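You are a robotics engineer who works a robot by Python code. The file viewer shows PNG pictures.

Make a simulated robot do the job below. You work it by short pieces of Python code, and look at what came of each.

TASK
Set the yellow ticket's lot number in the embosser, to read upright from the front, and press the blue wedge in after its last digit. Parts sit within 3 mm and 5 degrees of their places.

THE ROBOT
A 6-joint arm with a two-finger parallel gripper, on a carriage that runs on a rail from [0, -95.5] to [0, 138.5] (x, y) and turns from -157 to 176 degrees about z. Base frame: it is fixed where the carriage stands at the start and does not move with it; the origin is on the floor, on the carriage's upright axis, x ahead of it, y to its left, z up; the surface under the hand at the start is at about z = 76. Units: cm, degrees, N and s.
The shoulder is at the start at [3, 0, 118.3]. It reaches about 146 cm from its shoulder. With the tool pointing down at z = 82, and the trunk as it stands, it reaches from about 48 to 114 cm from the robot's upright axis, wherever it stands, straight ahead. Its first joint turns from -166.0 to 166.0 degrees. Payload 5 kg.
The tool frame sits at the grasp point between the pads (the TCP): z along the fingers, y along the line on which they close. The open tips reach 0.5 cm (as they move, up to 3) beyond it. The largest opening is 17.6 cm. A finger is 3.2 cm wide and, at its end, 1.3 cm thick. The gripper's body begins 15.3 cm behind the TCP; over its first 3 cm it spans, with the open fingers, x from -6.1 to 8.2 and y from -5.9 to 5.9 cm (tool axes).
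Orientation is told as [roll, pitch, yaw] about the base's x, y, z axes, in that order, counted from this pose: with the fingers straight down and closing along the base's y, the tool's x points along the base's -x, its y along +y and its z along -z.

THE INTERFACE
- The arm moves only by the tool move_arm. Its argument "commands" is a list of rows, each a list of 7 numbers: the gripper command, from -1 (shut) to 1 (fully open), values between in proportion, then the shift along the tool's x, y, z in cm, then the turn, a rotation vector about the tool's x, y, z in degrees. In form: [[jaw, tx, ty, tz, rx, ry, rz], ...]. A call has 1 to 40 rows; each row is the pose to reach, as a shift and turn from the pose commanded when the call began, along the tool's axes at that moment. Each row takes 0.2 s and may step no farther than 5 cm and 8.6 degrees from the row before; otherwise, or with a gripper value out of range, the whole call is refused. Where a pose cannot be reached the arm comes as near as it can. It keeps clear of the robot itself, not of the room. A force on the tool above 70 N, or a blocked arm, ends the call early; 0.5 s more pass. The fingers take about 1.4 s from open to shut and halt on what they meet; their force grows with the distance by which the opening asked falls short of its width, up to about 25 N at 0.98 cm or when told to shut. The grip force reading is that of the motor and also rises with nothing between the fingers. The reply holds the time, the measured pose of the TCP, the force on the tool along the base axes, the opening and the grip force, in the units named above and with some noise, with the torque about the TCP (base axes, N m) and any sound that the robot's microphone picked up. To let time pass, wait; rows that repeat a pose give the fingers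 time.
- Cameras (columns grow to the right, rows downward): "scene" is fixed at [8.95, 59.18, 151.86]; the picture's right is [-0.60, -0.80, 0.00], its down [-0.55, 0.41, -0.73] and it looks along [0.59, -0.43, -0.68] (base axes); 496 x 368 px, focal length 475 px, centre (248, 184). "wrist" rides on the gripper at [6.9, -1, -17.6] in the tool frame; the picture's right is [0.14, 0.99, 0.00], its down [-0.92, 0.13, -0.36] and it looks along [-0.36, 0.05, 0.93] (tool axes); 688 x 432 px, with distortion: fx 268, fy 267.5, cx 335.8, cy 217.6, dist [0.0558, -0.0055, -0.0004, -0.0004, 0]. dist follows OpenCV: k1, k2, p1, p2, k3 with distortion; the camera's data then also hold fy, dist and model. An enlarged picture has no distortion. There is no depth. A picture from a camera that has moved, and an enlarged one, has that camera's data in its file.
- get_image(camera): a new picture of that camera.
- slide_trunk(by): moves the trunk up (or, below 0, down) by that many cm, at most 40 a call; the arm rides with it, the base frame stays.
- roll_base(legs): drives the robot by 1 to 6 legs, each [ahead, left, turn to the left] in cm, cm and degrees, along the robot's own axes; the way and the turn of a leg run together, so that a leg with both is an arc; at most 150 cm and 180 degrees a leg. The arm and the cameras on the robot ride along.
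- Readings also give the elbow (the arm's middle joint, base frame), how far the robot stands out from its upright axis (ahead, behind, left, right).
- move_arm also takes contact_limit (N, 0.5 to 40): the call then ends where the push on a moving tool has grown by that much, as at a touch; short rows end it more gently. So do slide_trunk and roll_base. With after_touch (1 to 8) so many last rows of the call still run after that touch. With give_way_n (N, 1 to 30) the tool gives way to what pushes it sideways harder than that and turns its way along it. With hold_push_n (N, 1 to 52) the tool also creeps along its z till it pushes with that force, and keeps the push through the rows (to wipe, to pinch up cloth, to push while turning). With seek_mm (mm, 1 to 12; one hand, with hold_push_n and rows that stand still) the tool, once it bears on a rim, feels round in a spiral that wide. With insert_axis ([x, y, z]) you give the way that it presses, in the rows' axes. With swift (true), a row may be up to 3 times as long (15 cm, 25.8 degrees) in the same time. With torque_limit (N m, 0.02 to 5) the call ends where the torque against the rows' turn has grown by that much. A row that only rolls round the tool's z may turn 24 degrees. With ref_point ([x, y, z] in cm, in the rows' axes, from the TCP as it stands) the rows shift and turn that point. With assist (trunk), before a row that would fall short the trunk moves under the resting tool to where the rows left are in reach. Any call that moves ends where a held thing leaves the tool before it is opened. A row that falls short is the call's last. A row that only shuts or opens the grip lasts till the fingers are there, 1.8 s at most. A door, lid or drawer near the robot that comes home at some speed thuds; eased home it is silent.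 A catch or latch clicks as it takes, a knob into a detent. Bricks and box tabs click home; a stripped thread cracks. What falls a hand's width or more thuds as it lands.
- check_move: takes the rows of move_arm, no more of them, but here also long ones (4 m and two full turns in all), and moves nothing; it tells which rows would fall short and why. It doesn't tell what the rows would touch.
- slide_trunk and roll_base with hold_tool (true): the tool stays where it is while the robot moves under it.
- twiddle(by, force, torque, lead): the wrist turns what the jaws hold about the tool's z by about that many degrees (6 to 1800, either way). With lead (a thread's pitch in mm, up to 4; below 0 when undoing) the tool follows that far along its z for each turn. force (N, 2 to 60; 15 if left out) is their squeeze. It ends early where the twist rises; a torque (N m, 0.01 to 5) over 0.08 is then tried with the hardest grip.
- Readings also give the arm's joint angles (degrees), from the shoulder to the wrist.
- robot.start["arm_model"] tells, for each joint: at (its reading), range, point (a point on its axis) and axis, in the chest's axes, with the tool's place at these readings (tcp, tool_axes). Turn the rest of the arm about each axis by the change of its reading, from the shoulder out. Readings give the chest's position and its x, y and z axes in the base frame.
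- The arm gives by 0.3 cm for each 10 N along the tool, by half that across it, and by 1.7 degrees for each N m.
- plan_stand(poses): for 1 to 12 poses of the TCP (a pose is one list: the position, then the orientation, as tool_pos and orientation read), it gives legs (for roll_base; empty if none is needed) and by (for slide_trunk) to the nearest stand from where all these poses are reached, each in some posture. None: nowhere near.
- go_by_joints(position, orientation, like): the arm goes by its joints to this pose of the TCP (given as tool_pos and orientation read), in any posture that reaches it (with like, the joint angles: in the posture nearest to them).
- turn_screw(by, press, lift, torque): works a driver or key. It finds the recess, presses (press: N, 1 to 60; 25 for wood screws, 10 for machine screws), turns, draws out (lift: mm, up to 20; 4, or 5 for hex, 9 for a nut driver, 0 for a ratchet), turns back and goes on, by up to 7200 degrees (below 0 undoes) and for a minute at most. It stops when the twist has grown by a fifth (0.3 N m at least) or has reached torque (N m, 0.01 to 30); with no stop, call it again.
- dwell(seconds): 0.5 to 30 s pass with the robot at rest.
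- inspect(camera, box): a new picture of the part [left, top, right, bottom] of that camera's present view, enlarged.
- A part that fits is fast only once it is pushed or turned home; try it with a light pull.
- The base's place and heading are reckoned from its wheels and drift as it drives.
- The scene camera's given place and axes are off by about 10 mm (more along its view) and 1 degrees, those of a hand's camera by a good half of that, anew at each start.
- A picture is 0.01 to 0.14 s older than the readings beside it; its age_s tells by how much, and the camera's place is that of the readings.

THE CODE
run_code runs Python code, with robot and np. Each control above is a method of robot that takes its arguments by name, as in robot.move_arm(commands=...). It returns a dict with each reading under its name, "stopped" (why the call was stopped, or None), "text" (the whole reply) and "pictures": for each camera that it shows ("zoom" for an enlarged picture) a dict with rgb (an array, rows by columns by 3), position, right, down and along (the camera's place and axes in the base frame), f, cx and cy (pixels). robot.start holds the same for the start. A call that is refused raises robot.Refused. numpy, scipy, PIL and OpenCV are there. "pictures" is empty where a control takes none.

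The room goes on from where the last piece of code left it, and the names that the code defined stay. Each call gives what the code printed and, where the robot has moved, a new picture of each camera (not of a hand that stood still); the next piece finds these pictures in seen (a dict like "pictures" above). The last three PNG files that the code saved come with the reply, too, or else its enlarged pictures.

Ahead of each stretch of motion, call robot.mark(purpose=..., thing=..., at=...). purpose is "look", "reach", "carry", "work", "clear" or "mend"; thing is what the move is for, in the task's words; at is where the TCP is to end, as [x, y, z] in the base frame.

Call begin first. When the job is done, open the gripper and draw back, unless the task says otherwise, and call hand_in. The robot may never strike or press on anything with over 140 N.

Request:
begin()

```text
The code runs in /workdir/runs/start0.
time_s: 0.0
tool_pos: [68.69, -6.17, 110.02]
orientation: [0.0, 0.1, -0.1]
wrist_force: [0.0, 0.7, -0.3]
torque: [0.01, 0.01, 0.01]
finger_gap: 17.6
grip_force: 0.0
joint angles: [5.3, 24.8, 0.0, 113.5, 0.0, 41.7, -5.3]
elbow: [34.23, -3.02, 175.11]
trunk travel left (down, up): [-15.0, 20.0]
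robot x, y, heading: [0.03, 0.23, 0.0]
stands out: [74.8, 24.7, 161.6, 118.5]
chest position: [0.06, 0.03, 118.31]
chest axes: [[1.0, 0.0, 0.0], [0.0, 1.0, 0.0], [0.0, 0.0, 1.0]]
at 0 s; pictures: scene, wrist
```

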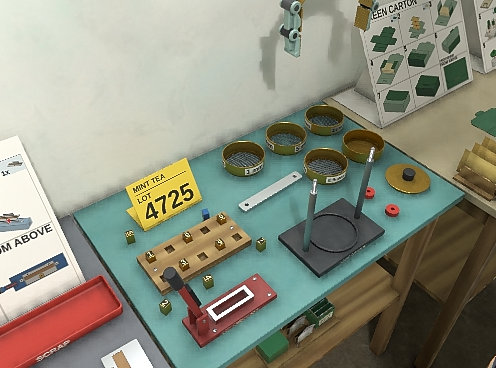

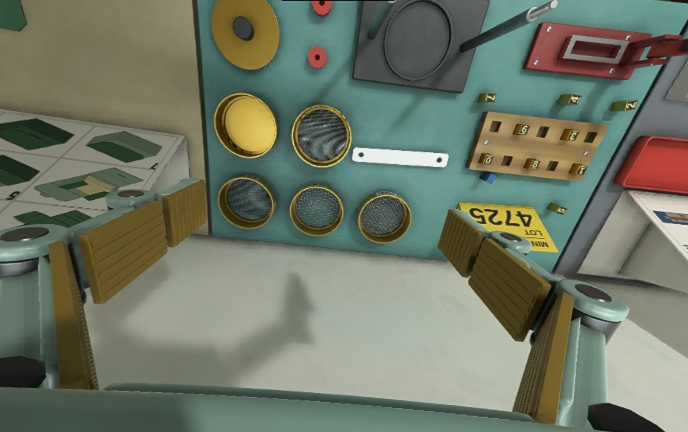

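```python
from PIL import Image
import cv2
print(robot.start.keys())
for k,v in robot.start['pictures'].items():
    print(k,{a:b for a,b in v.items() if a!='rgb'})
print(robot.start['arm_model'])
r=robot.inspect(camera='scene',box=[110,190,290,350]); z1=r['pictures']['zoom']; print(z1['rgb'].shape); Image.fromarray(z1['rgb']).save('a.png')
r=robot.inspect(camera='wrist',box=[460,10,688,230]); z2=r['pictures']['zoom'];Image.fromarray(z2['rgb']).save('b.png'); print(z2['rgb'].shape)
print({a:b for a,b in z2.items() if a!='rgb'})
```

```text
dict_keys(['stopped', 'text', 'time_s', 'tool_pos', 'orientation', 'wrist_force', 'torque', 'finger_gap', 'grip_force', 'joint angles', 'elbow', 'trunk travel left (down, up)', 'robot x, y, heading', 'stands out', 'chest position', 'chest axes', 'pictures', 'arm_model'])
scene {'position': array([  8.95,  59.18, 151.86]), 'right': array([-0.5955, -0.8034,  0.    ]), 'down': array([-0.5499,  0.4076, -0.729 ]), 'along': array([ 0.5857, -0.4341, -0.6845]), 'f': 475.3, 'cx': 248.0, 'cy': 184.0, 'age_s': 0.118}
wrist {'position': array([ 61.86,  -7.15, 127.47]), 'right': array([-0.1373,  0.9905,  0.0014]), 'down': array([0.9233, 0.1275, 0.3624]), 'along': array([ 0.3587,  0.0511, -0.932 ]), 'f': 268.0, 'cx': 335.8, 'cy': 217.6, 'fy': 267.5, 'dist': array([ 0.0558, -0.0055, -0.0004, -0.0004,  0.    ]), 'model': 'radial', 'age_s': 0.112}
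{'at': [5.33, 24.82, 0.0, 113.5, -0.01, 41.68, -5.32], 'range': [[-164.0, 164.0], [-84.0, 118.0], [0.0, 0.0], [2.0, 147.0], [-164.0, 164.0], [-115.0, 115.0], [-172.0, 172.0]], 'point': [[3.0, 0.0, -17.8], [3.0, 0.0, 0.0], [11.15, -0.76, 17.69], [34.22, -2.91, 57.07], [47.54, -4.15, 48.82], [68.71, -6.13, 24.93], [68.71, -6.13, 17.93]], 'axis': [[0.0, 0.0, -1.0], [0.0928, 0.9957, 0.0], [0.0, 0.0, 0.0], [0.0928, 0.9957, 0.0], [0.662, -0.0617, -0.7469], [0.0927, 0.9957, -0.0001], [0.0, -0.0001, -1.0]], 'slides': [False, False, False, False, False, False, False], 'tcp': [68.71, -6.13, -8.37], 'tool_axes': [[-1.0, 0.0, 0.0], [0.0, 1.0, -0.0001], [0.0, -0.0001, -1.0]]}
(368, 496, 3)
(433, 688, 3)
{'position': array([ 61.86,  -7.15, 127.47]), 'right': array([-0.1373,  0.9905,  0.0014]), 'down': array([0.9233, 0.1275, 0.3624]), 'along': array([ 0.3587,  0.0511, -0.932 ]), 'f': 546.7, 'cx': 5.6, 'cy': 408.0, 'age_s': 0.112}
at 0 s; pictures: a.png, b.png
```

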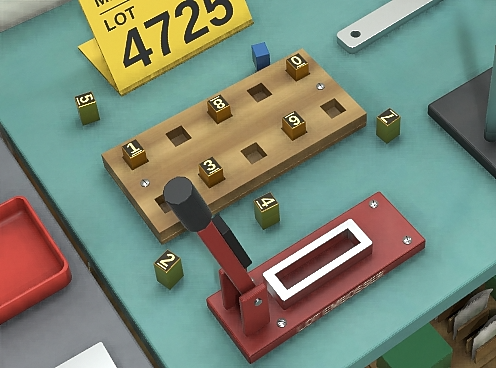

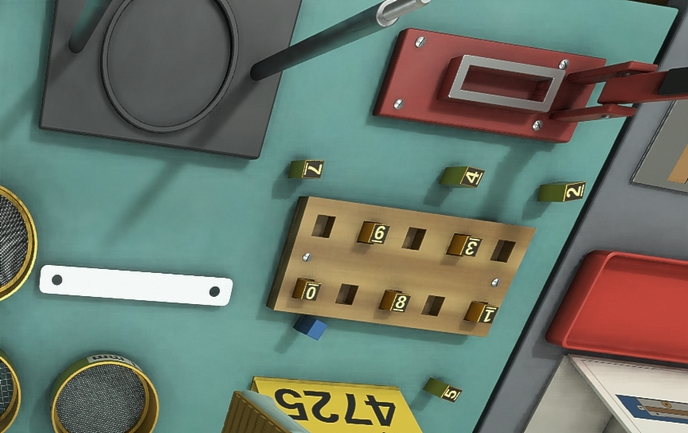

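```python
def ray(p,u,v):
    if 'dist' in p and p.get('dist') is not None:
        K=np.array([[p['f'],0,p['cx']],[0,p.get('fy',p['f']),p['cy']],[0,0,1.]])
        x,y=cv2.undistortPoints(np.array([[[u,v]]],float),K,np.array(p['dist'],float))[0,0]
    else:
        x=(u-p['cx'])/p['f']; y=(v-p['cy'])/p['f']
    d=np.array(p['along'])+x*np.array(p['right'])+y*np.array(p['down'])
    return np.array(p['position'],float),d/np.linalg.norm(d)
def onz(p,u,v,z):
    o,d=ray(p,u,v); return o+d*(z-o[2])/d[2]
def proj(p,P):
    q=np.array(P,float)-p['position']; x=q@p['right']/(q@p['along']); y=q@p['down']/(q@p['along'])
    if 'dist' in p:
        k1,k2,p1,p2,k3=p['dist']; r2=x*x+y*y; s=1+k1*r2+k2*r2*r2
        x,y=x*s+2*p1*x*y+p2*(r2+2*x*x), y*s+p1*(r2+2*y*y)+2*p2*x*y
    return np.array([p['cx']+p['f']*x,p['cy']+p.get('fy',p['f'])*y])
def tri(obs):
    A=np.zeros((3,3));b=np.zeros(3);rs=[]
    for p,u,v in obs:
        o,d=ray(p,u,v);M=np.eye(3)-np.outer(d,d);A+=M;b+=M@o;rs.append((M,o))
    X=np.linalg.solve(A,b)
    return X,[round(float(np.linalg.norm(M@(X-o))),3) for M,o in rs]
def zoom(cam,box,name=None,s=1):
    z=robot.inspect(camera=cam,box=list(box))['pictures']['zoom']
    if name:
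        im=Image.fromarray(z['rgb'])
        if s!=1: im=im.resize((int(im.width*s),int(im.height*s)),Image.BICUBIC)
        im.save(name)
    return z
np.set_printoptions(precision=3,suppress=True)
sA=zoom('scene',[180,265,280,340],'a.png',2)
sB=zoom('scene',[185,195,275,265],'b.png',2)
wA=zoom('wrist',[520,15,660,105],'c.png',1.5)
```

```text
at 0 s; pictures: a.png, b.png, c.png
```

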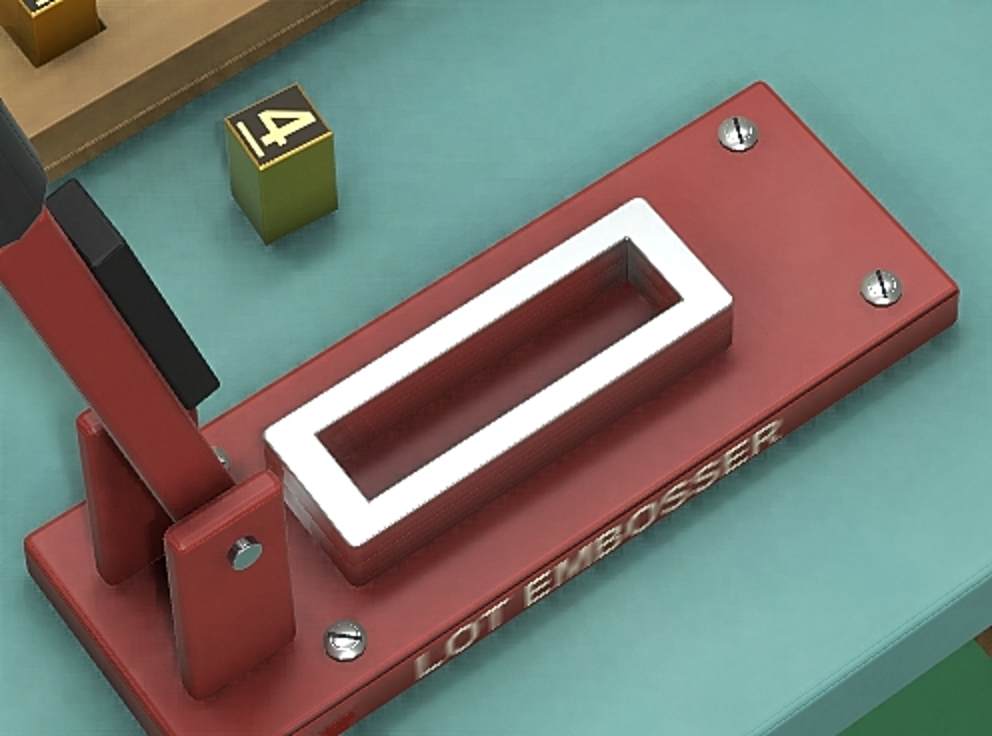

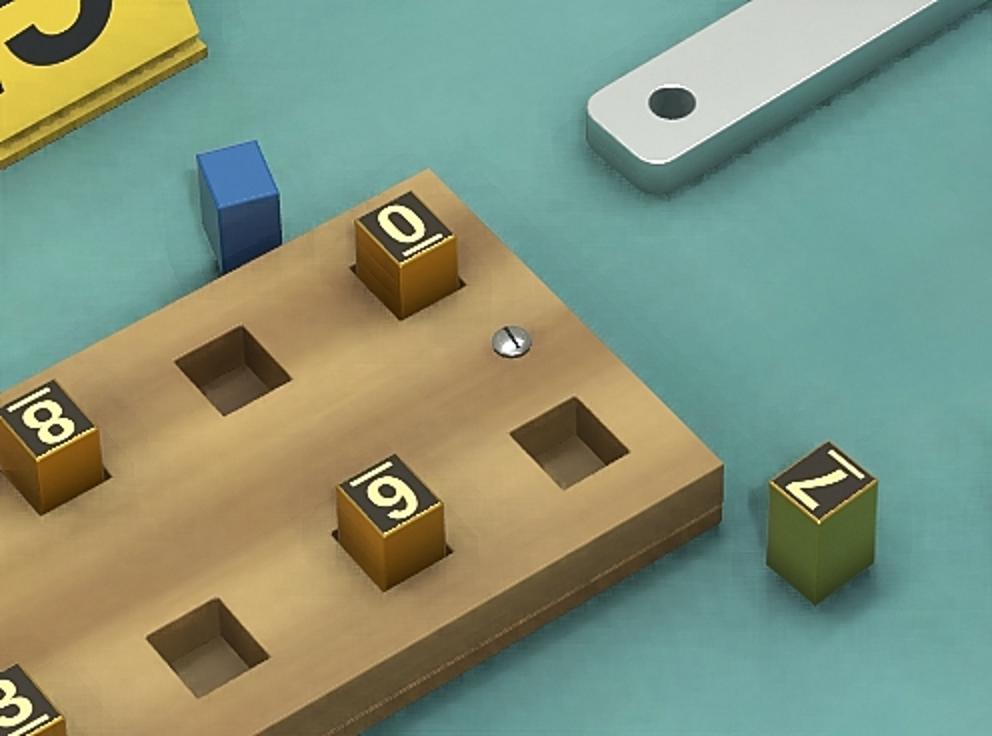

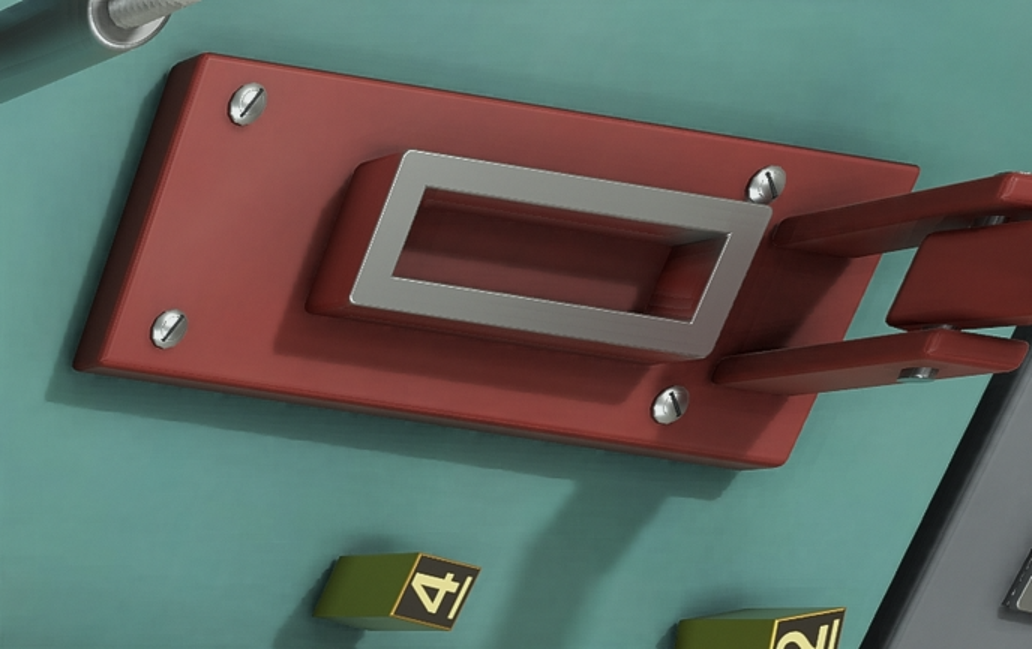

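```python
sC=zoom('scene',[115,220,205,320],'a.png',2)
wB=zoom('wrist',[470,140,590,225],'b.png',1.5)
wC=zoom('wrist',[545,75,665,150],'c.png',1.5)
```

```text
at 0 s; pictures: a.png, b.png, c.png
```

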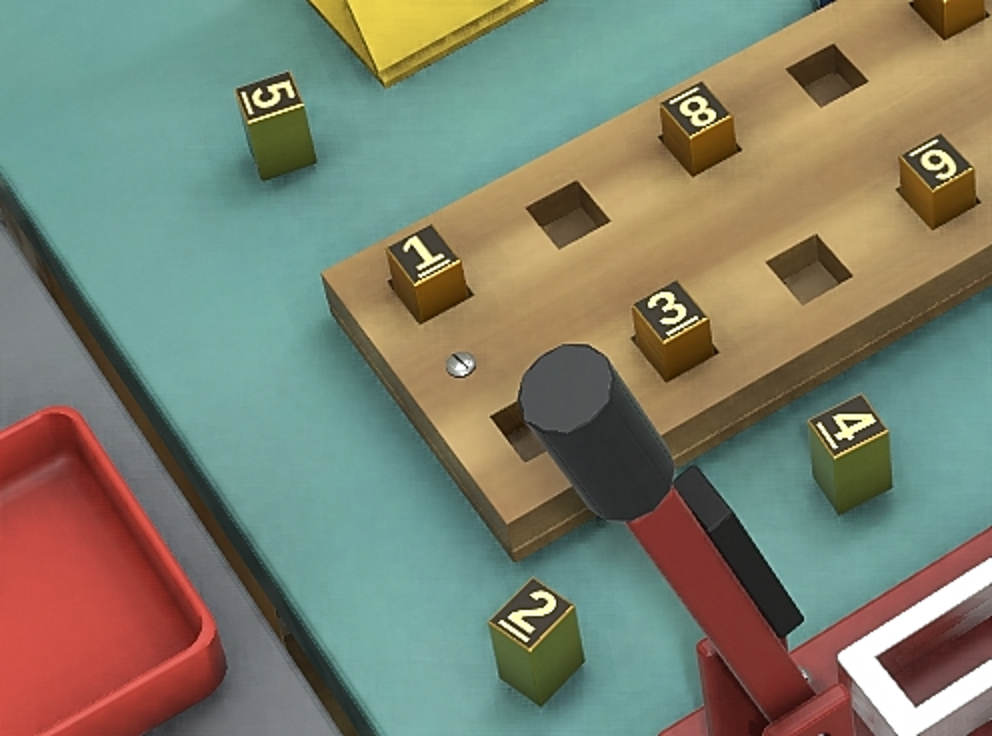

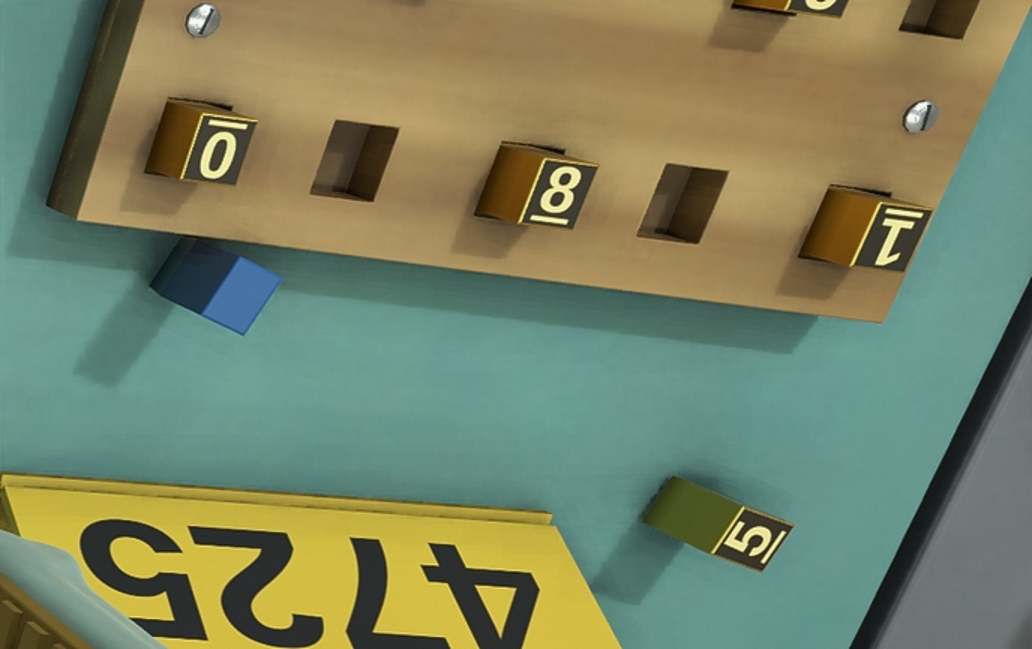

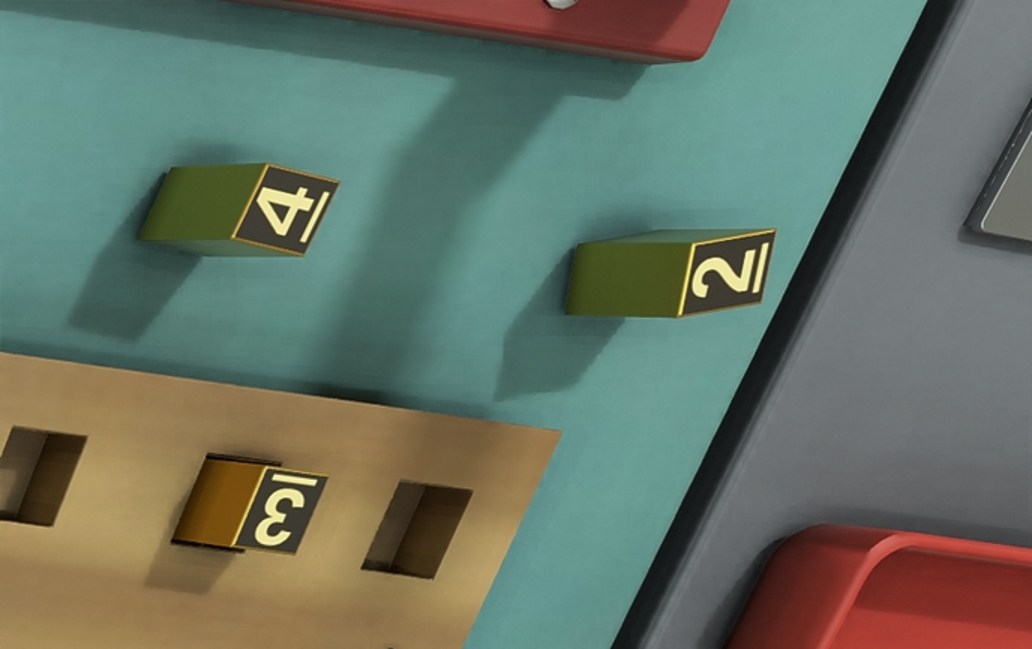

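```python
wD=zoom('wrist',[460,75,560,135],'a.png',1.5)
def T(p1,a,s1,p2,b,s2): return tri([(p1,a[0]/s1,a[1]/s1),(p2,b[0]/s2,b[1]/s2)])
print('slot')
for a,b in [((317,432),(693,323)),((627,238),(393,277)),((682,298),(426,187)),((370,500),(731,234))]: print(T(sA,a,2,wA,b,1.5))
print('screws')
for a,b in [((738,133),(170,329)),((881,288),(247,104)),((345,640),(767,185))]: print(T(sA,a,2,wA,b,1.5))
print('4')
for a,b in [((260,167),(340,182)),((225,119),(304,256)),((298,84),(232,238)),((332,131),(267,164))]: print(T(sA,a,2,wC,b,1.5))
print('2')
for a,b in [((532,646),(776,229)),((490,622),(762,301)),((534,579),(679,317)),((575,603),(693,243))]: print(T(sC,a,2,wC,b,1.5))
print('5')
for a,b in [((247,122),(794,525)),((236,89),(763,572)),((290,72),(713,553)),((302,104),(743,507))]: print(T(sC,a,2,wB,b,1.5))
print('wedge')
for a,b in [((217,208),(281,278)),((197,155),(244,335)),((257,141),(202,313)),((278,193),(239,256))]: print(T(sB,a,2,wB,b,1.5))
```

```text
slot
(array([49.559, 36.052, 77.084]), [0.967, 0.967])
(array([49.633, 28.966, 77.014]), [0.975, 0.975])
(array([47.915, 28.91 , 77.057]), [0.999, 0.999])
(array([47.814, 36.034, 77.088]), [0.982, 0.982])
screws
(array([51.029, 25.228, 75.696]), [0.995, 0.995])
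(array([46.575, 25.152, 75.72 ]), [1.002, 1.002])
(array([46.424, 37.533, 75.729]), [1.019, 1.019])
4
(array([55.053, 33.727, 76.991]), [0.999, 0.999])
(array([56.42 , 33.665, 76.943]), [0.992, 0.992])
(array([56.293, 32.077, 76.944]), [0.976, 0.976])
(array([54.942, 32.15 , 76.987]), [0.994, 0.994])
2
(array([54.683, 42.7  , 77.051]), [1.025, 1.025])
(array([55.948, 43.194, 76.964]), [1.011, 1.011])
(array([56.44 , 41.718, 76.912]), [0.989, 0.989])
(array([55.148, 41.238, 77.003]), [1.026, 1.026])
5
(array([74.269, 40.905, 76.681]), [1.028, 1.028])
(array([75.598, 40.634, 76.685]), [0.992, 0.992])
(array([75.28 , 39.112, 76.672]), [0.998, 0.998])
(array([73.976, 39.364, 76.673]), [1.02, 1.02])
wedge
(array([69.719, 24.948, 77.163]), [0.977, 0.977])
(array([71.211, 24.505, 77.188]), [0.956, 0.956])
(array([70.82 , 23.283, 77.183]), [0.96, 0.96])
(array([69.329, 23.719, 77.178]), [0.974, 0.974])
at 0 s; pictures: a.png
```

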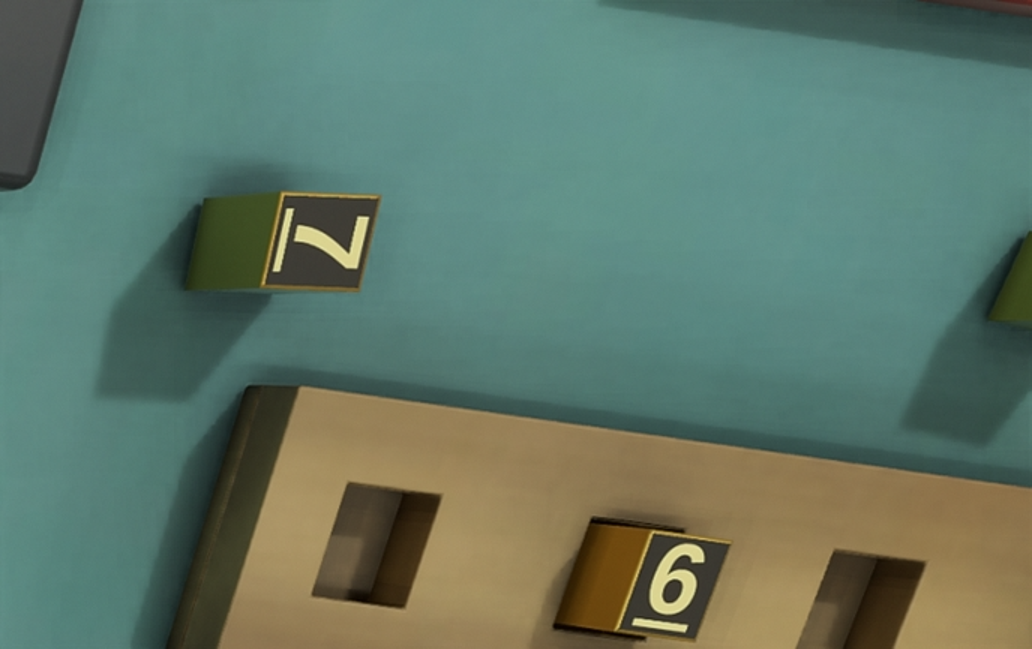

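```python
sG=zoom('scene',[255,0,335,62],'a.png',2)
sP=zoom('scene',[270,135,410,285],'b.png',2)
wP=zoom('wrist',[330,0,580,110],'c.png',1.5)
```

```text
at 0 s; pictures: a.png, b.png, c.png
```

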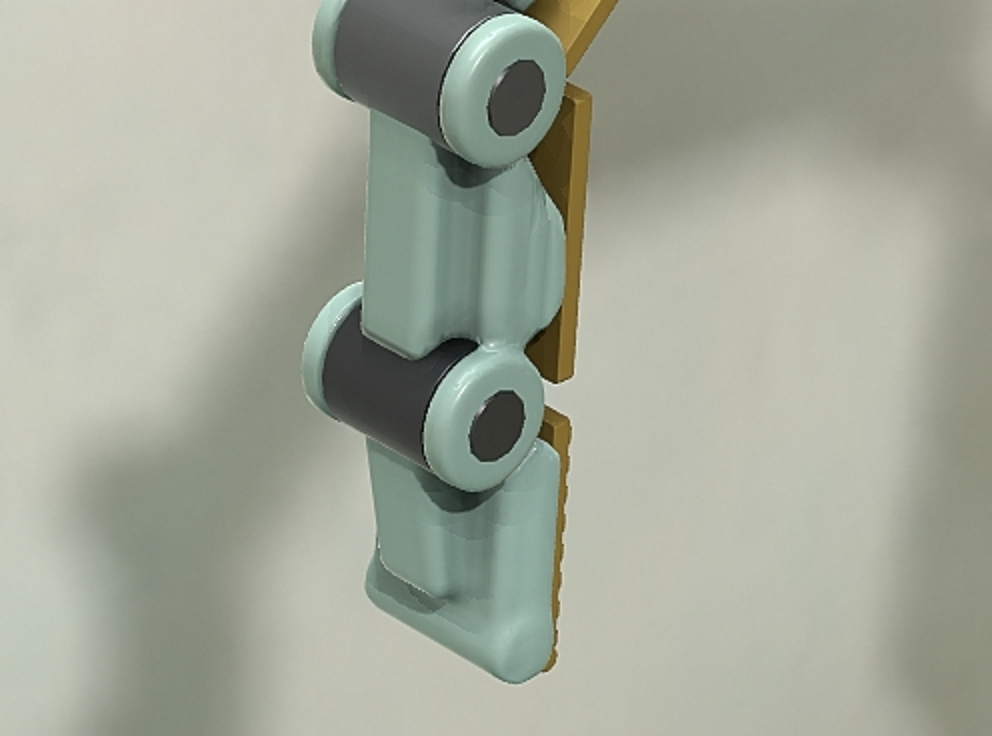

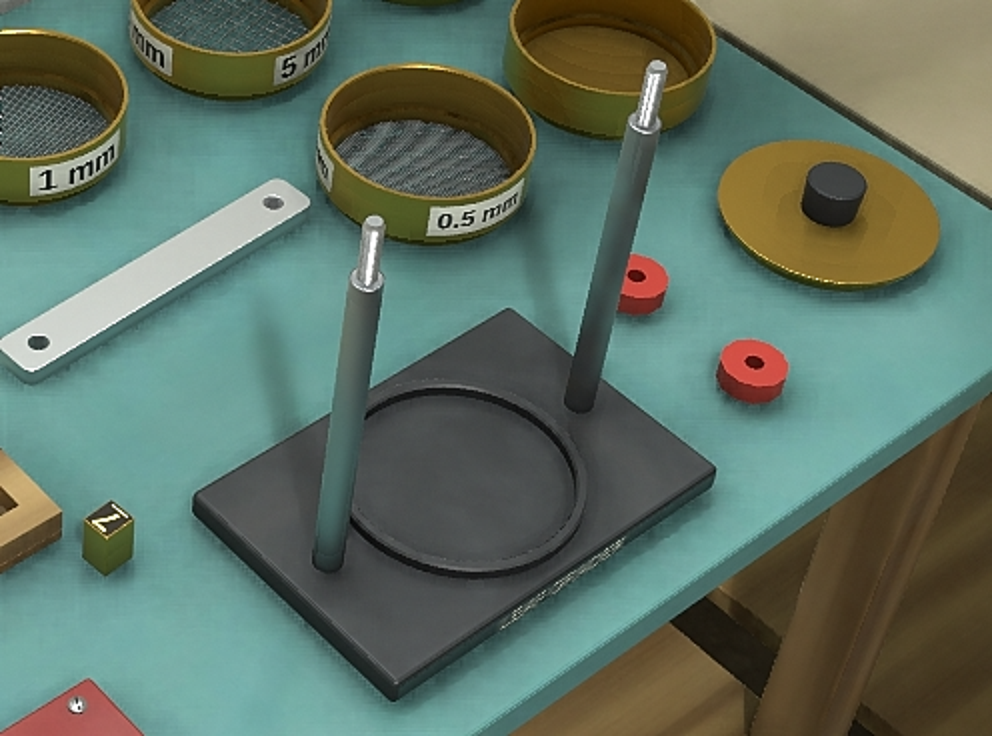

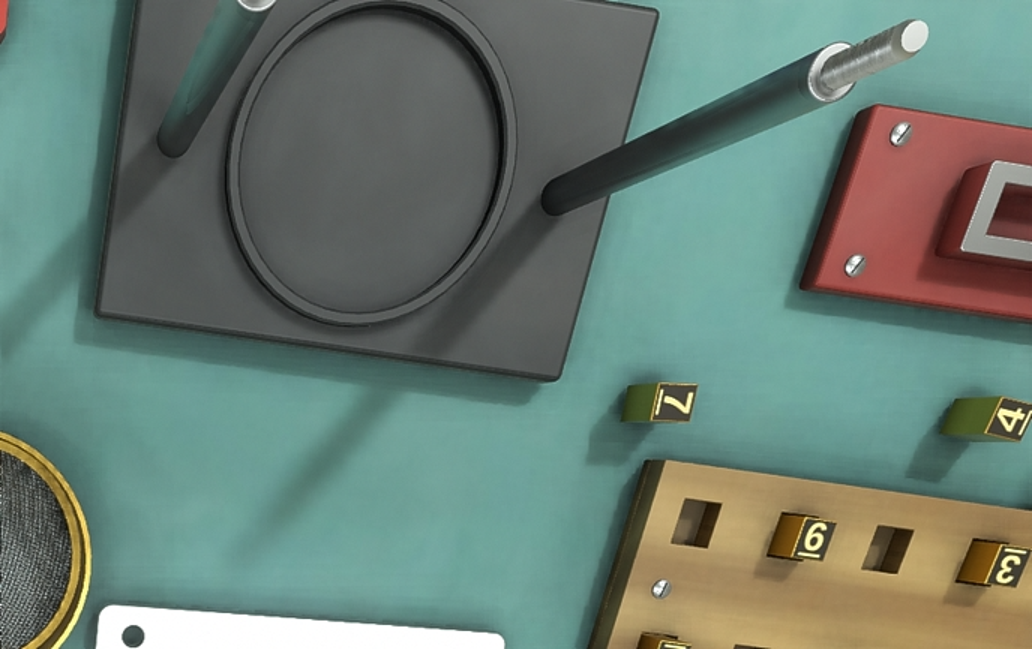

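```python
from scipy.optimize import least_squares
from scipy.spatial.transform import Rotation as Ro
OBS=[]  # (cam, view, pic, u, v, name)
def add(cam,view,pic,s,d):
    for n,(u,v) in d.items(): OBS.append((cam,view,{k:pic[k] for k in pic if k!='rgb'},(u+0.5)/s-0.5,(v+0.5)/s-0.5,n))
add('s',0,sA,2,dict(sLB=(317,432),sRB=(627,238),sRF=(682,298),sLF=(370,500),cRB=(738,133),cRF=(881,288),cLF=(345,640),
    d4a=(260,167),d4b=(225,119),d4c=(298,84),d4d=(332,131)))
add('w',0,wA,1.5,dict(sLB=(693,323),sRB=(393,277),sRF=(426,187),sLF=(731,234),cRB=(170,329),cRF=(247,104),cLF=(767,185)))
add('w',0,wC,1.5,dict(d4a=(340,182),d4b=(304,256),d4c=(232,238),d4d=(267,164),d2a=(776,229),d2b=(762,301),d2c=(679,317),d2d=(693,243)))
add('s',0,sC,2,dict(d2a=(532,646),d2b=(490,622),d2c=(534,579),d2d=(575,603),d5a=(247,122),d5b=(236,89),d5c=(290,72),d5d=(302,104),rL=(460,364)))
add('w',0,wB,1.5,dict(d5a=(794,525),d5b=(763,572),d5c=(713,553),d5d=(743,507),wa=(281,278),wb=(244,335),wc=(202,313),wd=(239,256),rL=(921,117),rR=(203,20)))
add('s',0,sB,2,dict(wa=(217,208),wb=(197,155),wc=(257,141),wd=(278,193),rR=(511,341),d7a=(830,442),d7b=(876,478),d7c=(819,523),d7d=(769,485),barL=(672,102)))
add('w',0,wD,1.5,dict(d7a=(262,289),d7b=(280,192),d7c=(381,195),d7d=(360,292)))
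add('s',0,sP,2,dict(post=(373,221)))
add('w',0,wP,1.5,dict(post=(913,36)))
def corr(p,x):
    R=np.array([p['right'],p['down'],p['along']],float).T
    U,_,Vt=np.linalg.svd(R);R=U@Vt
    R2=R@Ro.from_rotvec(np.radians(x[3:6])).as_matrix()
    q=dict(p);q['position']=np.array(p['position'])+R@x[:3];q['right'],q['down'],q['along']=R2.T
    return q
LEVEL=[['sLB','sRB','sRF','sLF'],['d4a','d4b','d4c','d4d','d2a','d2b','d2c','d2d','d5a','d5b','d5c','d5d','d7a','d7b','d7c','d7d'],['wa','wb','wc','wd'],['cRB','cRF','cLF'],['rL','rR']]
KNOWN={}
def BA(verbose=True):
    global XS,XW,PT,XV
    from collections import Counter
    c=Counter(o[5] for o in OBS); names=[n for n in c if c[n]>=2 or n in KNOWN]
    obs=[o for o in OBS if o[5] in names]
    views=sorted({o[1] for o in obs if o[0]=='w'})
    P0=[KNOWN[n][0] if n in KNOWN else tri([(o[2],o[3],o[4]) for o in obs if o[5]==n])[0] for n in names]
    nv=len(views)
    def f(x):
        xs,xw=x[:6],x[6:12];xv=x[12:12+6*nv].reshape(-1,6);P=x[12+6*nv:].reshape(-1,3);D=dict(zip(names,P))
        r=[xs/np.array([.7,.7,1.2,.8,.8,.8]),xw/np.array([.4,.4,.6,.5,.5,.5]),(xv/np.array([.03,.03,.03,.06,.06,.06])).ravel()]
        cache={}
        for cam,v,p,u,w,n in obs:
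            key=(cam,v,p['f'],p['cx'],p['cy'])
            if key not in cache: cache[key]=corr(p,xs if cam=='s' else xw+xv[views.index(v)])
            r.append((proj(cache[key],D[n])-[u,w])/0.8)
        for L in LEVEL:
            z=np.array([D[n][2] for n in L if n in D]); 
            if len(z)>1: r.append((z-z.mean())/0.02)
        for n,(Q,s) in KNOWN.items(): 
            if n in D: r.append((D[n]-Q)/s)
        return np.concatenate(r)
    s=least_squares(f,np.concatenate([np.zeros(12+6*nv),np.ravel(P0)]),loss='soft_l1',f_scale=2.0)
    XS,XW=s.x[:6],s.x[6:12];XV=dict(zip(views,s.x[12:12+6*nv].reshape(-1,6)));PT=dict(zip(names,s.x[12+6*nv:].reshape(-1,3)))
    cov=np.linalg.inv(s.jac.T@s.jac);sd=np.sqrt(np.diag(cov))
    if verbose:
        print('cost',s.cost,'XS',XS,'XW',XW,'sdW',sd[6:12],'sdP',sd[12+6*nv:15+6*nv])
        for v in XV: print('view',v,XV[v])
        for cam,v,p,u,w,n in obs:
            e=proj(corr(p,XS if cam=='s' else XW+XV[v]),PT[n])-[u,w]
            if np.abs(e).max()>2: print('  res',cam,v,n,e)
def rect(pre):
    a,b,c,d=[PT[pre+k] for k in 'abcd']
    up=(c+d-a-b)/2; w=(b+c-a-d)/2
    ang=np.degrees(np.arctan2(up[1],up[0])); ang2=np.degrees(np.arctan2(w[1],w[0]))
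    return (a+b+c+d)/4,round(ang,1),round(ang2,1),round(np.linalg.norm(up),3),round(np.linalg.norm(w),3)
def show():
    for k in ['d4','d7','d2','d5','w']: print(k,rect(k))
    for k in ['sLB','sRB','sRF','sLF','cRB','post','rL']: print(k,PT[k])
BA();show()
# fingertip check
print(proj(corr(sG,XS),[68.69-1.6,-6.17+8.8,109.5])*2)
# lever
sc=corr(sC,XS)
for nm,(u,v) in dict(knob=(566,388),knobbase=(630,478),padtop=(700,490),padbot=(790,620)).items():
    o,d=ray(sc,u/2,v/2); print(nm,o+d*((PT['sLB'][0]+PT['sLF'][0])/2-o[0])/d[0])
```

```text
cost 16.864439004837458 XS [ 0.481  0.549  0.455  0.525  0.416 -0.065] XW [ 0.052  0.212 -0.199 -0.827  0.019  0.323] sdW [0.394 0.393 0.539 0.202 0.243 0.339] sdP [0.486 0.593 0.944]
view 0 [ 0.     0.001 -0.    -0.009  0.     0.004]
d4 (array([56.001, 32.292, 77.503]), np.float64(-94.5), np.float64(-3.6), np.float64(1.571), np.float64(1.355))
d7 (array([57.201, 18.64 , 77.5  ]), np.float64(96.2), np.float64(-173.0), np.float64(1.592), np.float64(1.388))
d2 (array([55.925, 41.515, 77.502]), np.float64(-72.2), np.float64(19.0), np.float64(1.552), np.float64(1.361))
d5 (array([74.942, 39.14 , 77.5  ]), np.float64(-101.6), np.float64(-10.9), np.float64(1.55), np.float64(1.333))
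w (array([70.399, 23.45 , 77.985]), np.float64(-107.9), np.float64(-16.5), np.float64(1.271), np.float64(1.543))
sLB [49.938 35.477 77.513]
sRB [49.979 28.439 77.494]
sRF [48.265 28.403 77.499]
sLF [48.203 35.47  77.507]
cRB [51.353 24.729 76.167]
post [50.676 12.291 95.431]
rL [64.179 39.106 76.741]
[565.35 643.5 ]
knob [49.071 42.445 94.593]
knobbase [49.071 41.402 90.7  ]
padtop [49.071 39.871 88.983]
padbot [49.071 38.095 82.466]
at 0 s; pictures: none, as the robot has not moved
```

```python
R0=np.diag([-1.,1,-1])
def Rm(o): return Ro.from_euler('xyz',o,degrees=True).as_matrix()@R0
def Rt(yaw,tilt=0): return Rm([0,0,yaw])@Ro.from_euler('y',tilt,degrees=True).as_matrix()
def eul(R): return Ro.from_matrix(R@R0).as_euler('xyz',degrees=True)
def J(g): return float(np.clip(g/17.6*2-1,-1,1))
CMD=dict(p=np.array([68.70,-6.15,110.0]),R=Rm([0,0,0]),j=1.0)
LAST=robot.start
def rows_for(poses):
    out=[]
    for p,R,j in poses:
        out.append([float(j)]+list(map(float,CMD['R'].T@(p-CMD['p'])))+list(map(float,Ro.from_matrix(CMD['R'].T@R).as_rotvec(degrees=True))))
    return out
def brief(r):
    print({k:r.get(k) for k in ['stopped','time_s','tool_pos','orientation','wrist_force','torque','finger_gap','grip_force','joint angles']})
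def run(poses,quiet=False,**kw):
    global LAST
    r=robot.move_arm(commands=rows_for(poses),**kw); LAST=r
    if r['stopped']:
        CMD.update(p=np.array(r['tool_pos'],float),j=poses[-1][2]); print(r['text'])
    else:
        CMD.update(p=np.array(poses[-1][0],float),R=poses[-1][1],j=poses[-1][2])
        if not quiet: brief(r)
    return r
def path(wps,vmax=4.0,wmax=7.5,blend=2.5,hold=0,start=None,ramp=3):
    # wps: (pos, yaw, tilt, jaw); smooth corner-blended path with eased ends
    if start is None: start=(CMD['p'],CMD.get('yaw',0),CMD.get('tilt',0),CMD['j'])
    W=np.array([list(w[0])+[w[1],w[2],w[3]] for w in [start]+list(wps)],float)
    seg=np.maximum.reduce([np.linalg.norm(np.diff(W[:,:3],axis=0),axis=1)/vmax,np.linalg.norm(np.diff(W[:,3:5],axis=0),axis=1)/wmax,np.full(len(W)-1,1e-3)])
    t=np.r_[0,np.cumsum(seg)];Tt=t[-1]
    b=blend/vmax
    def at(s):
        h=min(b,s,Tt-s); ss=s+np.linspace(-h,h,21)
        return np.array([np.interp(ss,t,W[:,k]).mean() for k in range(6)])
    n=max(2,int(np.ceil(Tt+ramp)))
    v=np.array([min(1,(i+.5)/ramp,(n-i-.5)/ramp) for i in range(n)]); s=np.cumsum(v)/v.sum()*Tt
    Q=[at(min(x,Tt)) for x in s]; Q[-1]=W[-1]
    Q+= [W[-1]]*hold
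    return [(q[:3].copy(),Rt(q[3],q[4]),q[5]) for q in Q],W[-1]
def go(wps,vmax=4.0,wmax=7.5,blend=2.5,hold=0,ramp=3,jaw=None,**kw):
    P,e=path(wps,vmax,wmax,blend,hold,ramp=ramp)
    if jaw is not None: P=[(p,R,jaw) for p,R,j in P]
    assert len(P)<=40,len(P)
    r=run(P,**kw); CMD['yaw']=e[3];CMD['tilt']=e[4]
    return r
robot.mark(purpose='reach',thing='digit 4',at=[55,32.4,80.6])
r=go([((58,27,98),-4,0,J(5)),((55,32.4,87),-4.3,0,J(4))],hold=1)
```

```text
{'stopped': None, 'time_s': 4.0, 'tool_pos': [55.02, 32.36, 87.05], 'orientation': [-0.2, 0.0, -4.2], 'wrist_force': [-0.2, 0.2, -0.8], 'torque': [0.03, -0.01, 0.02], 'finger_gap': 4.05, 'grip_force': 0.1, 'joint angles': [-32.0, 40.3, 0.0, 125.6, -0.3, 14.1, 36.4]}
at 4 s; pictures: scene, wrist
```

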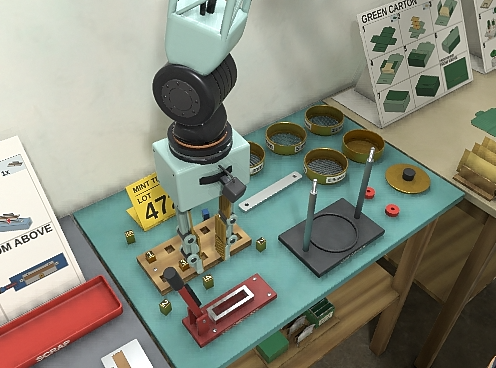

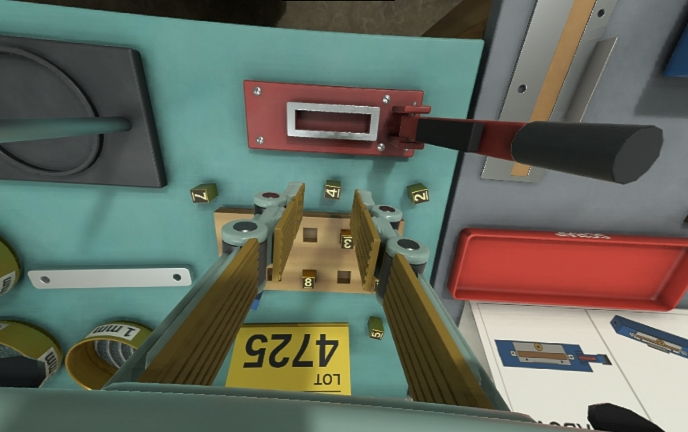

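```python
w1A=zoom('wrist',[245,72,405,172],'a.png',1.5)
w1B=zoom('wrist',[280,165,440,265],'b.png',1.5)
s1A=zoom('scene',[150,215,260,297],'c.png',2)
```

```text
at 4 s; pictures: a.png, b.png, c.png
```

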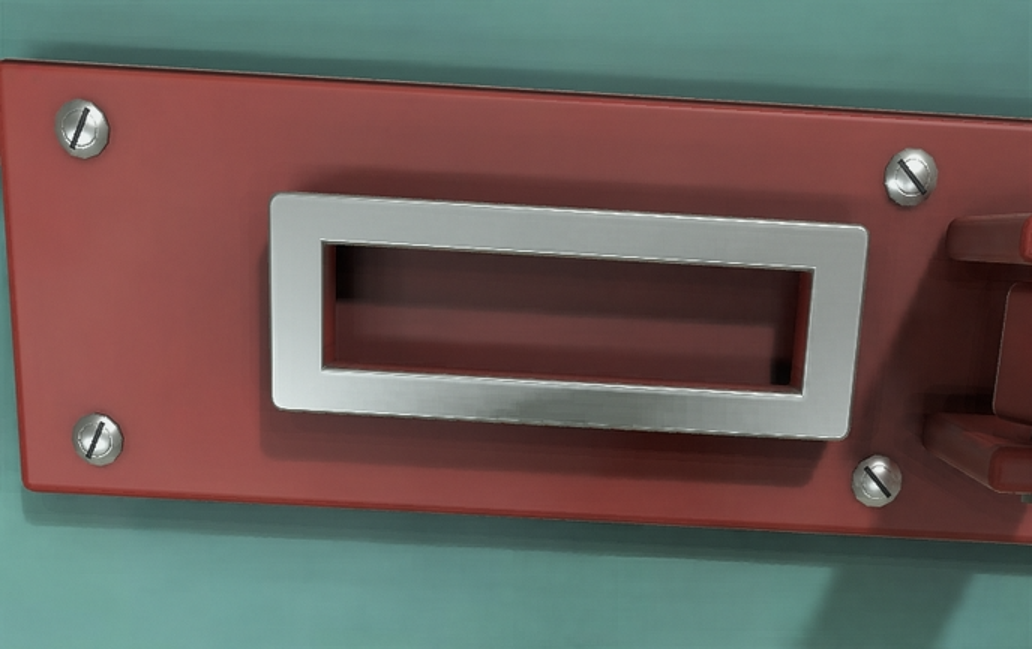

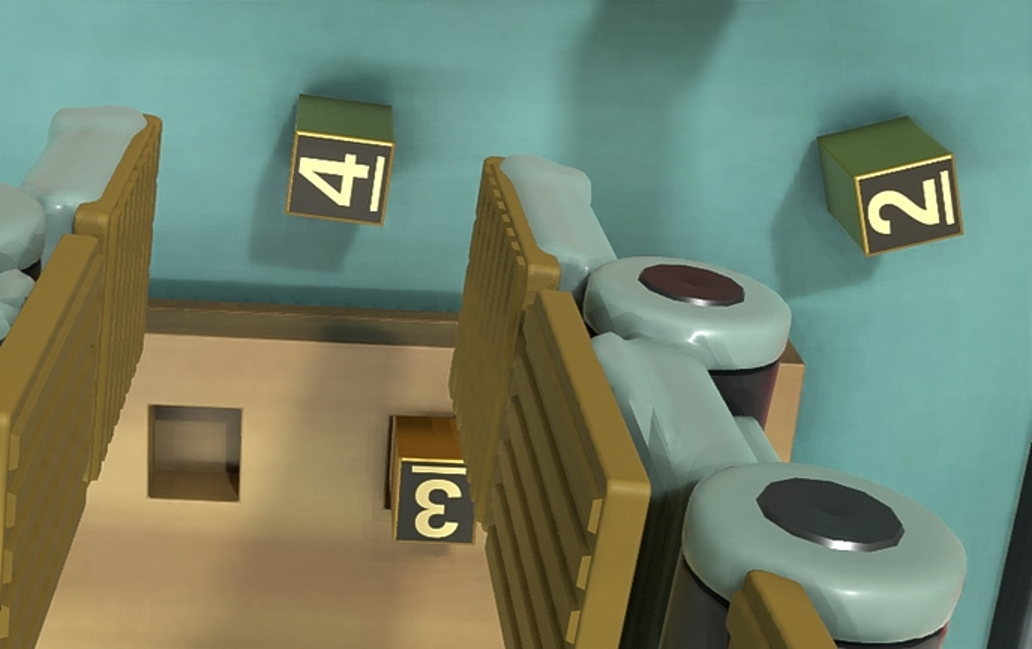

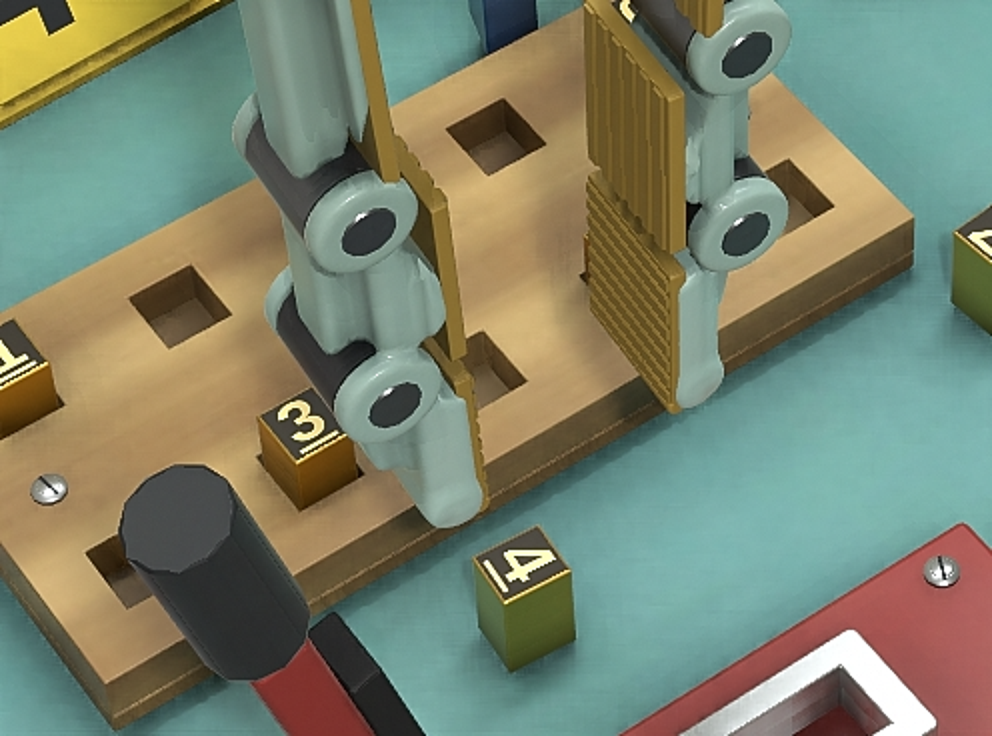

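```python
w1C=zoom('wrist',[165,165,265,228],'a.png',1.5)
w1D=zoom('wrist',[320,280,420,343],'b.png',1.5)
s1B=zoom('scene',[120,110,300,300],'c.png',2)
```

```text
at 4 s; pictures: a.png, b.png, c.png
```

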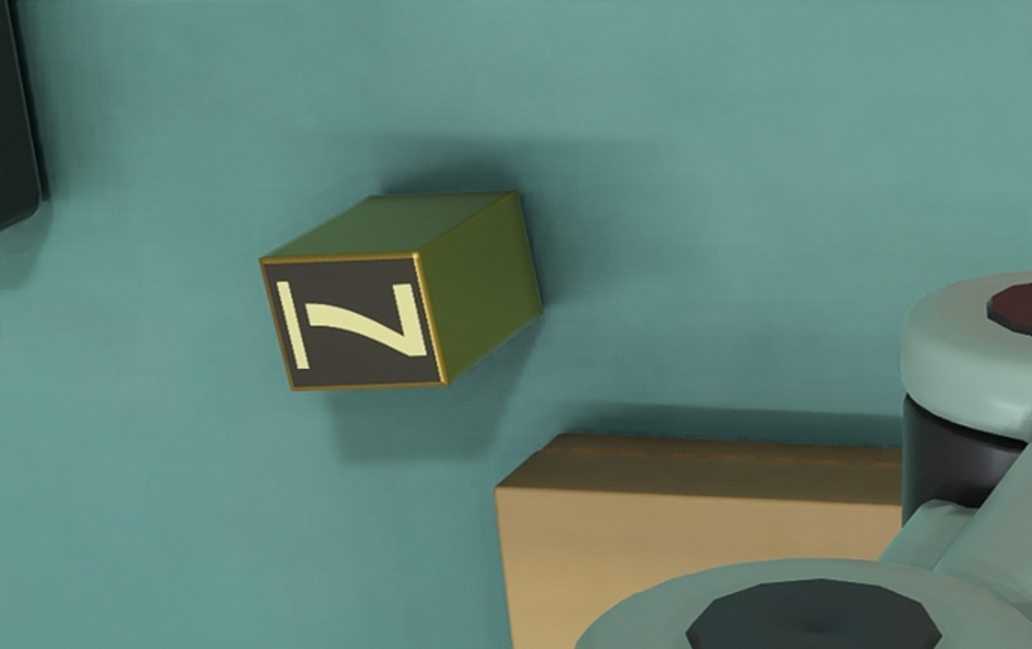

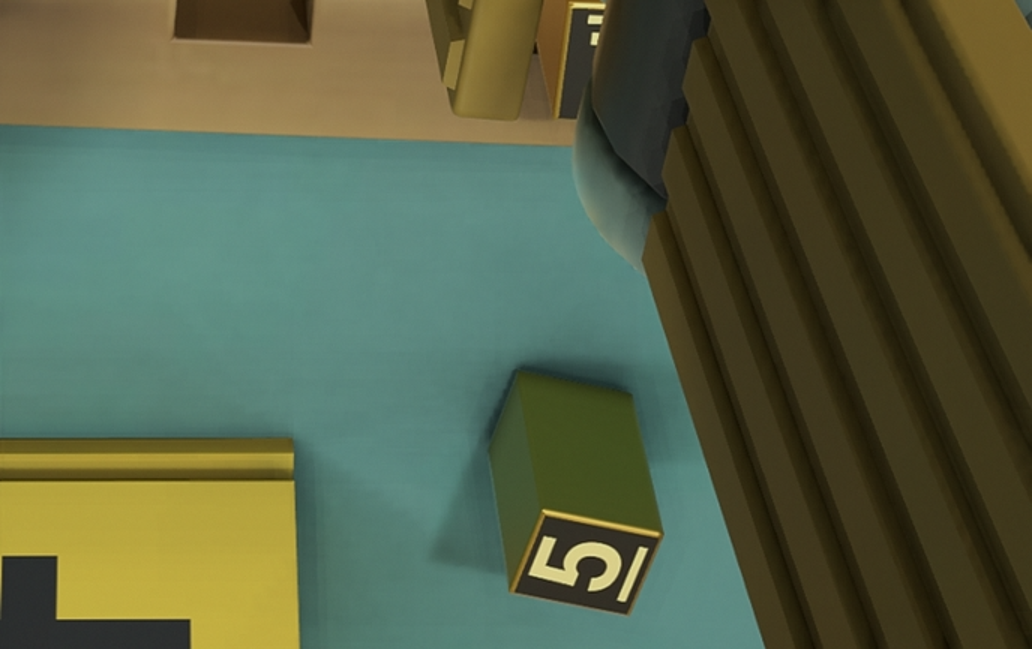

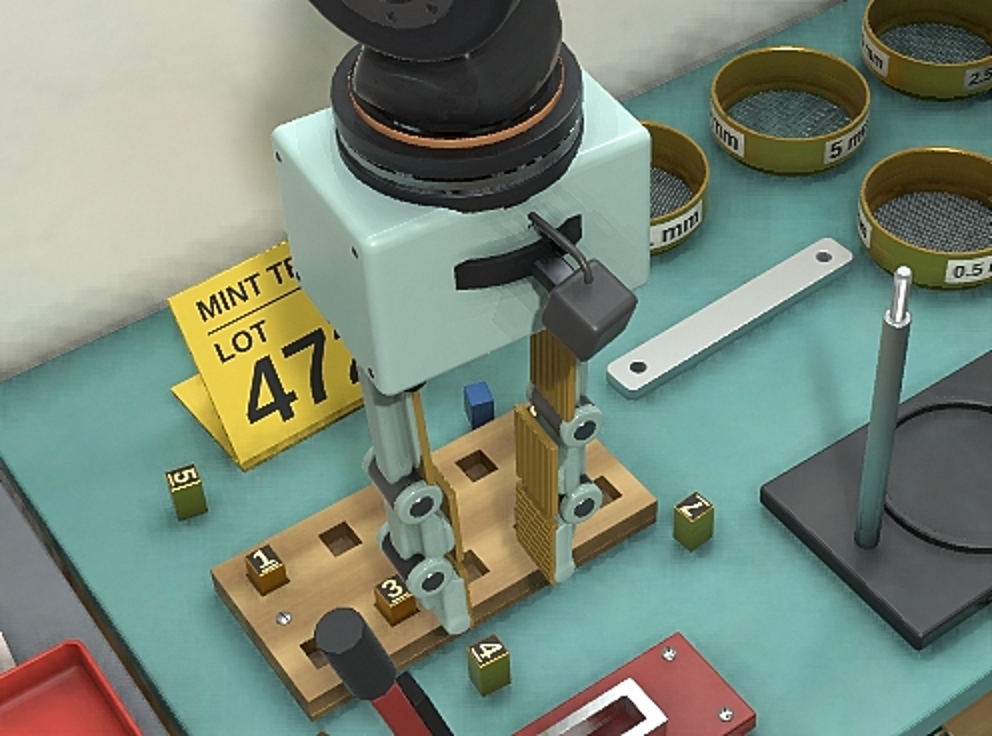

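```python
add('w',1,w1A,1.5,dict(sRF=(321,240),sLF=(815,268),sLB=(803,394),sRB=(323,368),cRF=(82,128),cRB=(98,439),cLF=(911,177)))
add('w',1,w1B,1.5,dict(d4a=(394,143),d4b=(383,225),d4c=(287,213),d4d=(296,130),d2a=(953,154),d2b=(962,235),d2c=(868,255),d2d=(855,178),
     tipM=(161,119),tipP=(484,160),jP1=(692,284),jP2=(830,513),b4d=(299,95),b4a=(391,105),b2d=(817,137)))
add('w',1,w1C,1.5,dict(d7a=(293,390),d7b=(260,259),d7c=(418,252),d7d=(447,384),b7c=(518,190),b7d=(543,313)))
add('w',1,w1D,1.5,dict(d5a=(663,534),d5b=(629,615),d5c=(509,591),d5d=(542,510),b5d=(518,369),b5a=(632,394)))
add('s',1,s1A,2,dict(tipM=(670,412),tipP=(488,507),jP1=(396,405),jP2=(368,231),b4a=(511,670),b4d=(576,635)))
add('s',1,s1B,2,dict(post=(904,270)))
add('s',0,sB,2,dict(b7c=(814,604),b7d=(768,568)))
add('s',0,sC,2,dict(b5a=(262,180),b5d=(316,160)))
LEVEL.append(['b4d','b4a','b7c','b7d','b5d','b5a'])
BA();show()
p1=np.array(r['tool_pos']);R1=Rm(r['orientation'])
for k in ['tipM','tipP','jP1','jP2']: print(k,R1.T@(PT[k]-p1))
for k in ['b4d','b4a','b7c','b5a']: print(k,PT[k])
```

```text
cost 37.28638948813676 XS [ 0.127  0.436  0.783  0.697  0.75  -0.021] XW [-0.016  0.132 -0.265 -0.712  0.197  0.6  ] sdW [0.354 0.36  0.533 0.081 0.075 0.103] sdP [0.398 0.354 0.508]
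view 0 [ 0.002  0.004 -0.003 -0.004  0.005 -0.038]
view 1 [-0.002 -0.003  0.002 -0.004 -0.002  0.047]
  res s 0 b7d [-1.141 -2.095]
d4 (array([55.934, 32.078, 78.177]), np.float64(-94.6), np.float64(-3.8), np.float64(1.561), np.float64(1.359))
d7 (array([57.099, 18.51 , 78.18 ]), np.float64(95.8), np.float64(-174.1), np.float64(1.575), np.float64(1.374))
d2 (array([55.884, 41.245, 78.182]), np.float64(-72.6), np.float64(18.0), np.float64(1.545), np.float64(1.357))
d5 (array([74.711, 38.782, 78.178]), np.float64(-101.6), np.float64(-11.6), np.float64(1.577), np.float64(1.342))
w (array([70.176, 23.231, 78.662]), np.float64(-108.1), np.float64(-16.8), np.float64(1.261), np.float64(1.528))
sLB [49.934 35.282 78.187]
sRB [49.964 28.26  78.172]
sRF [48.243 28.23  78.174]
sLF [48.207 35.278 78.181]
cRB [51.312 24.586 76.858]
post [50.668 12.197 95.884]
rL [64.052 38.801 77.433]
tipM [ 1.203 -2.68   3.283]
tipP [1.132 1.416 3.506]
jP1 [ 1.37  3.19 -1.12]
jP2 [ 1.348  3.327 -6.088]
b4d [55.215 31.322 75.787]
b4a [55.302 32.902 75.787]
b7c [56.335 19.25  75.785]
b5a [74.166 39.687 75.783]
at 4 s; pictures: none, as the robot has not moved
```

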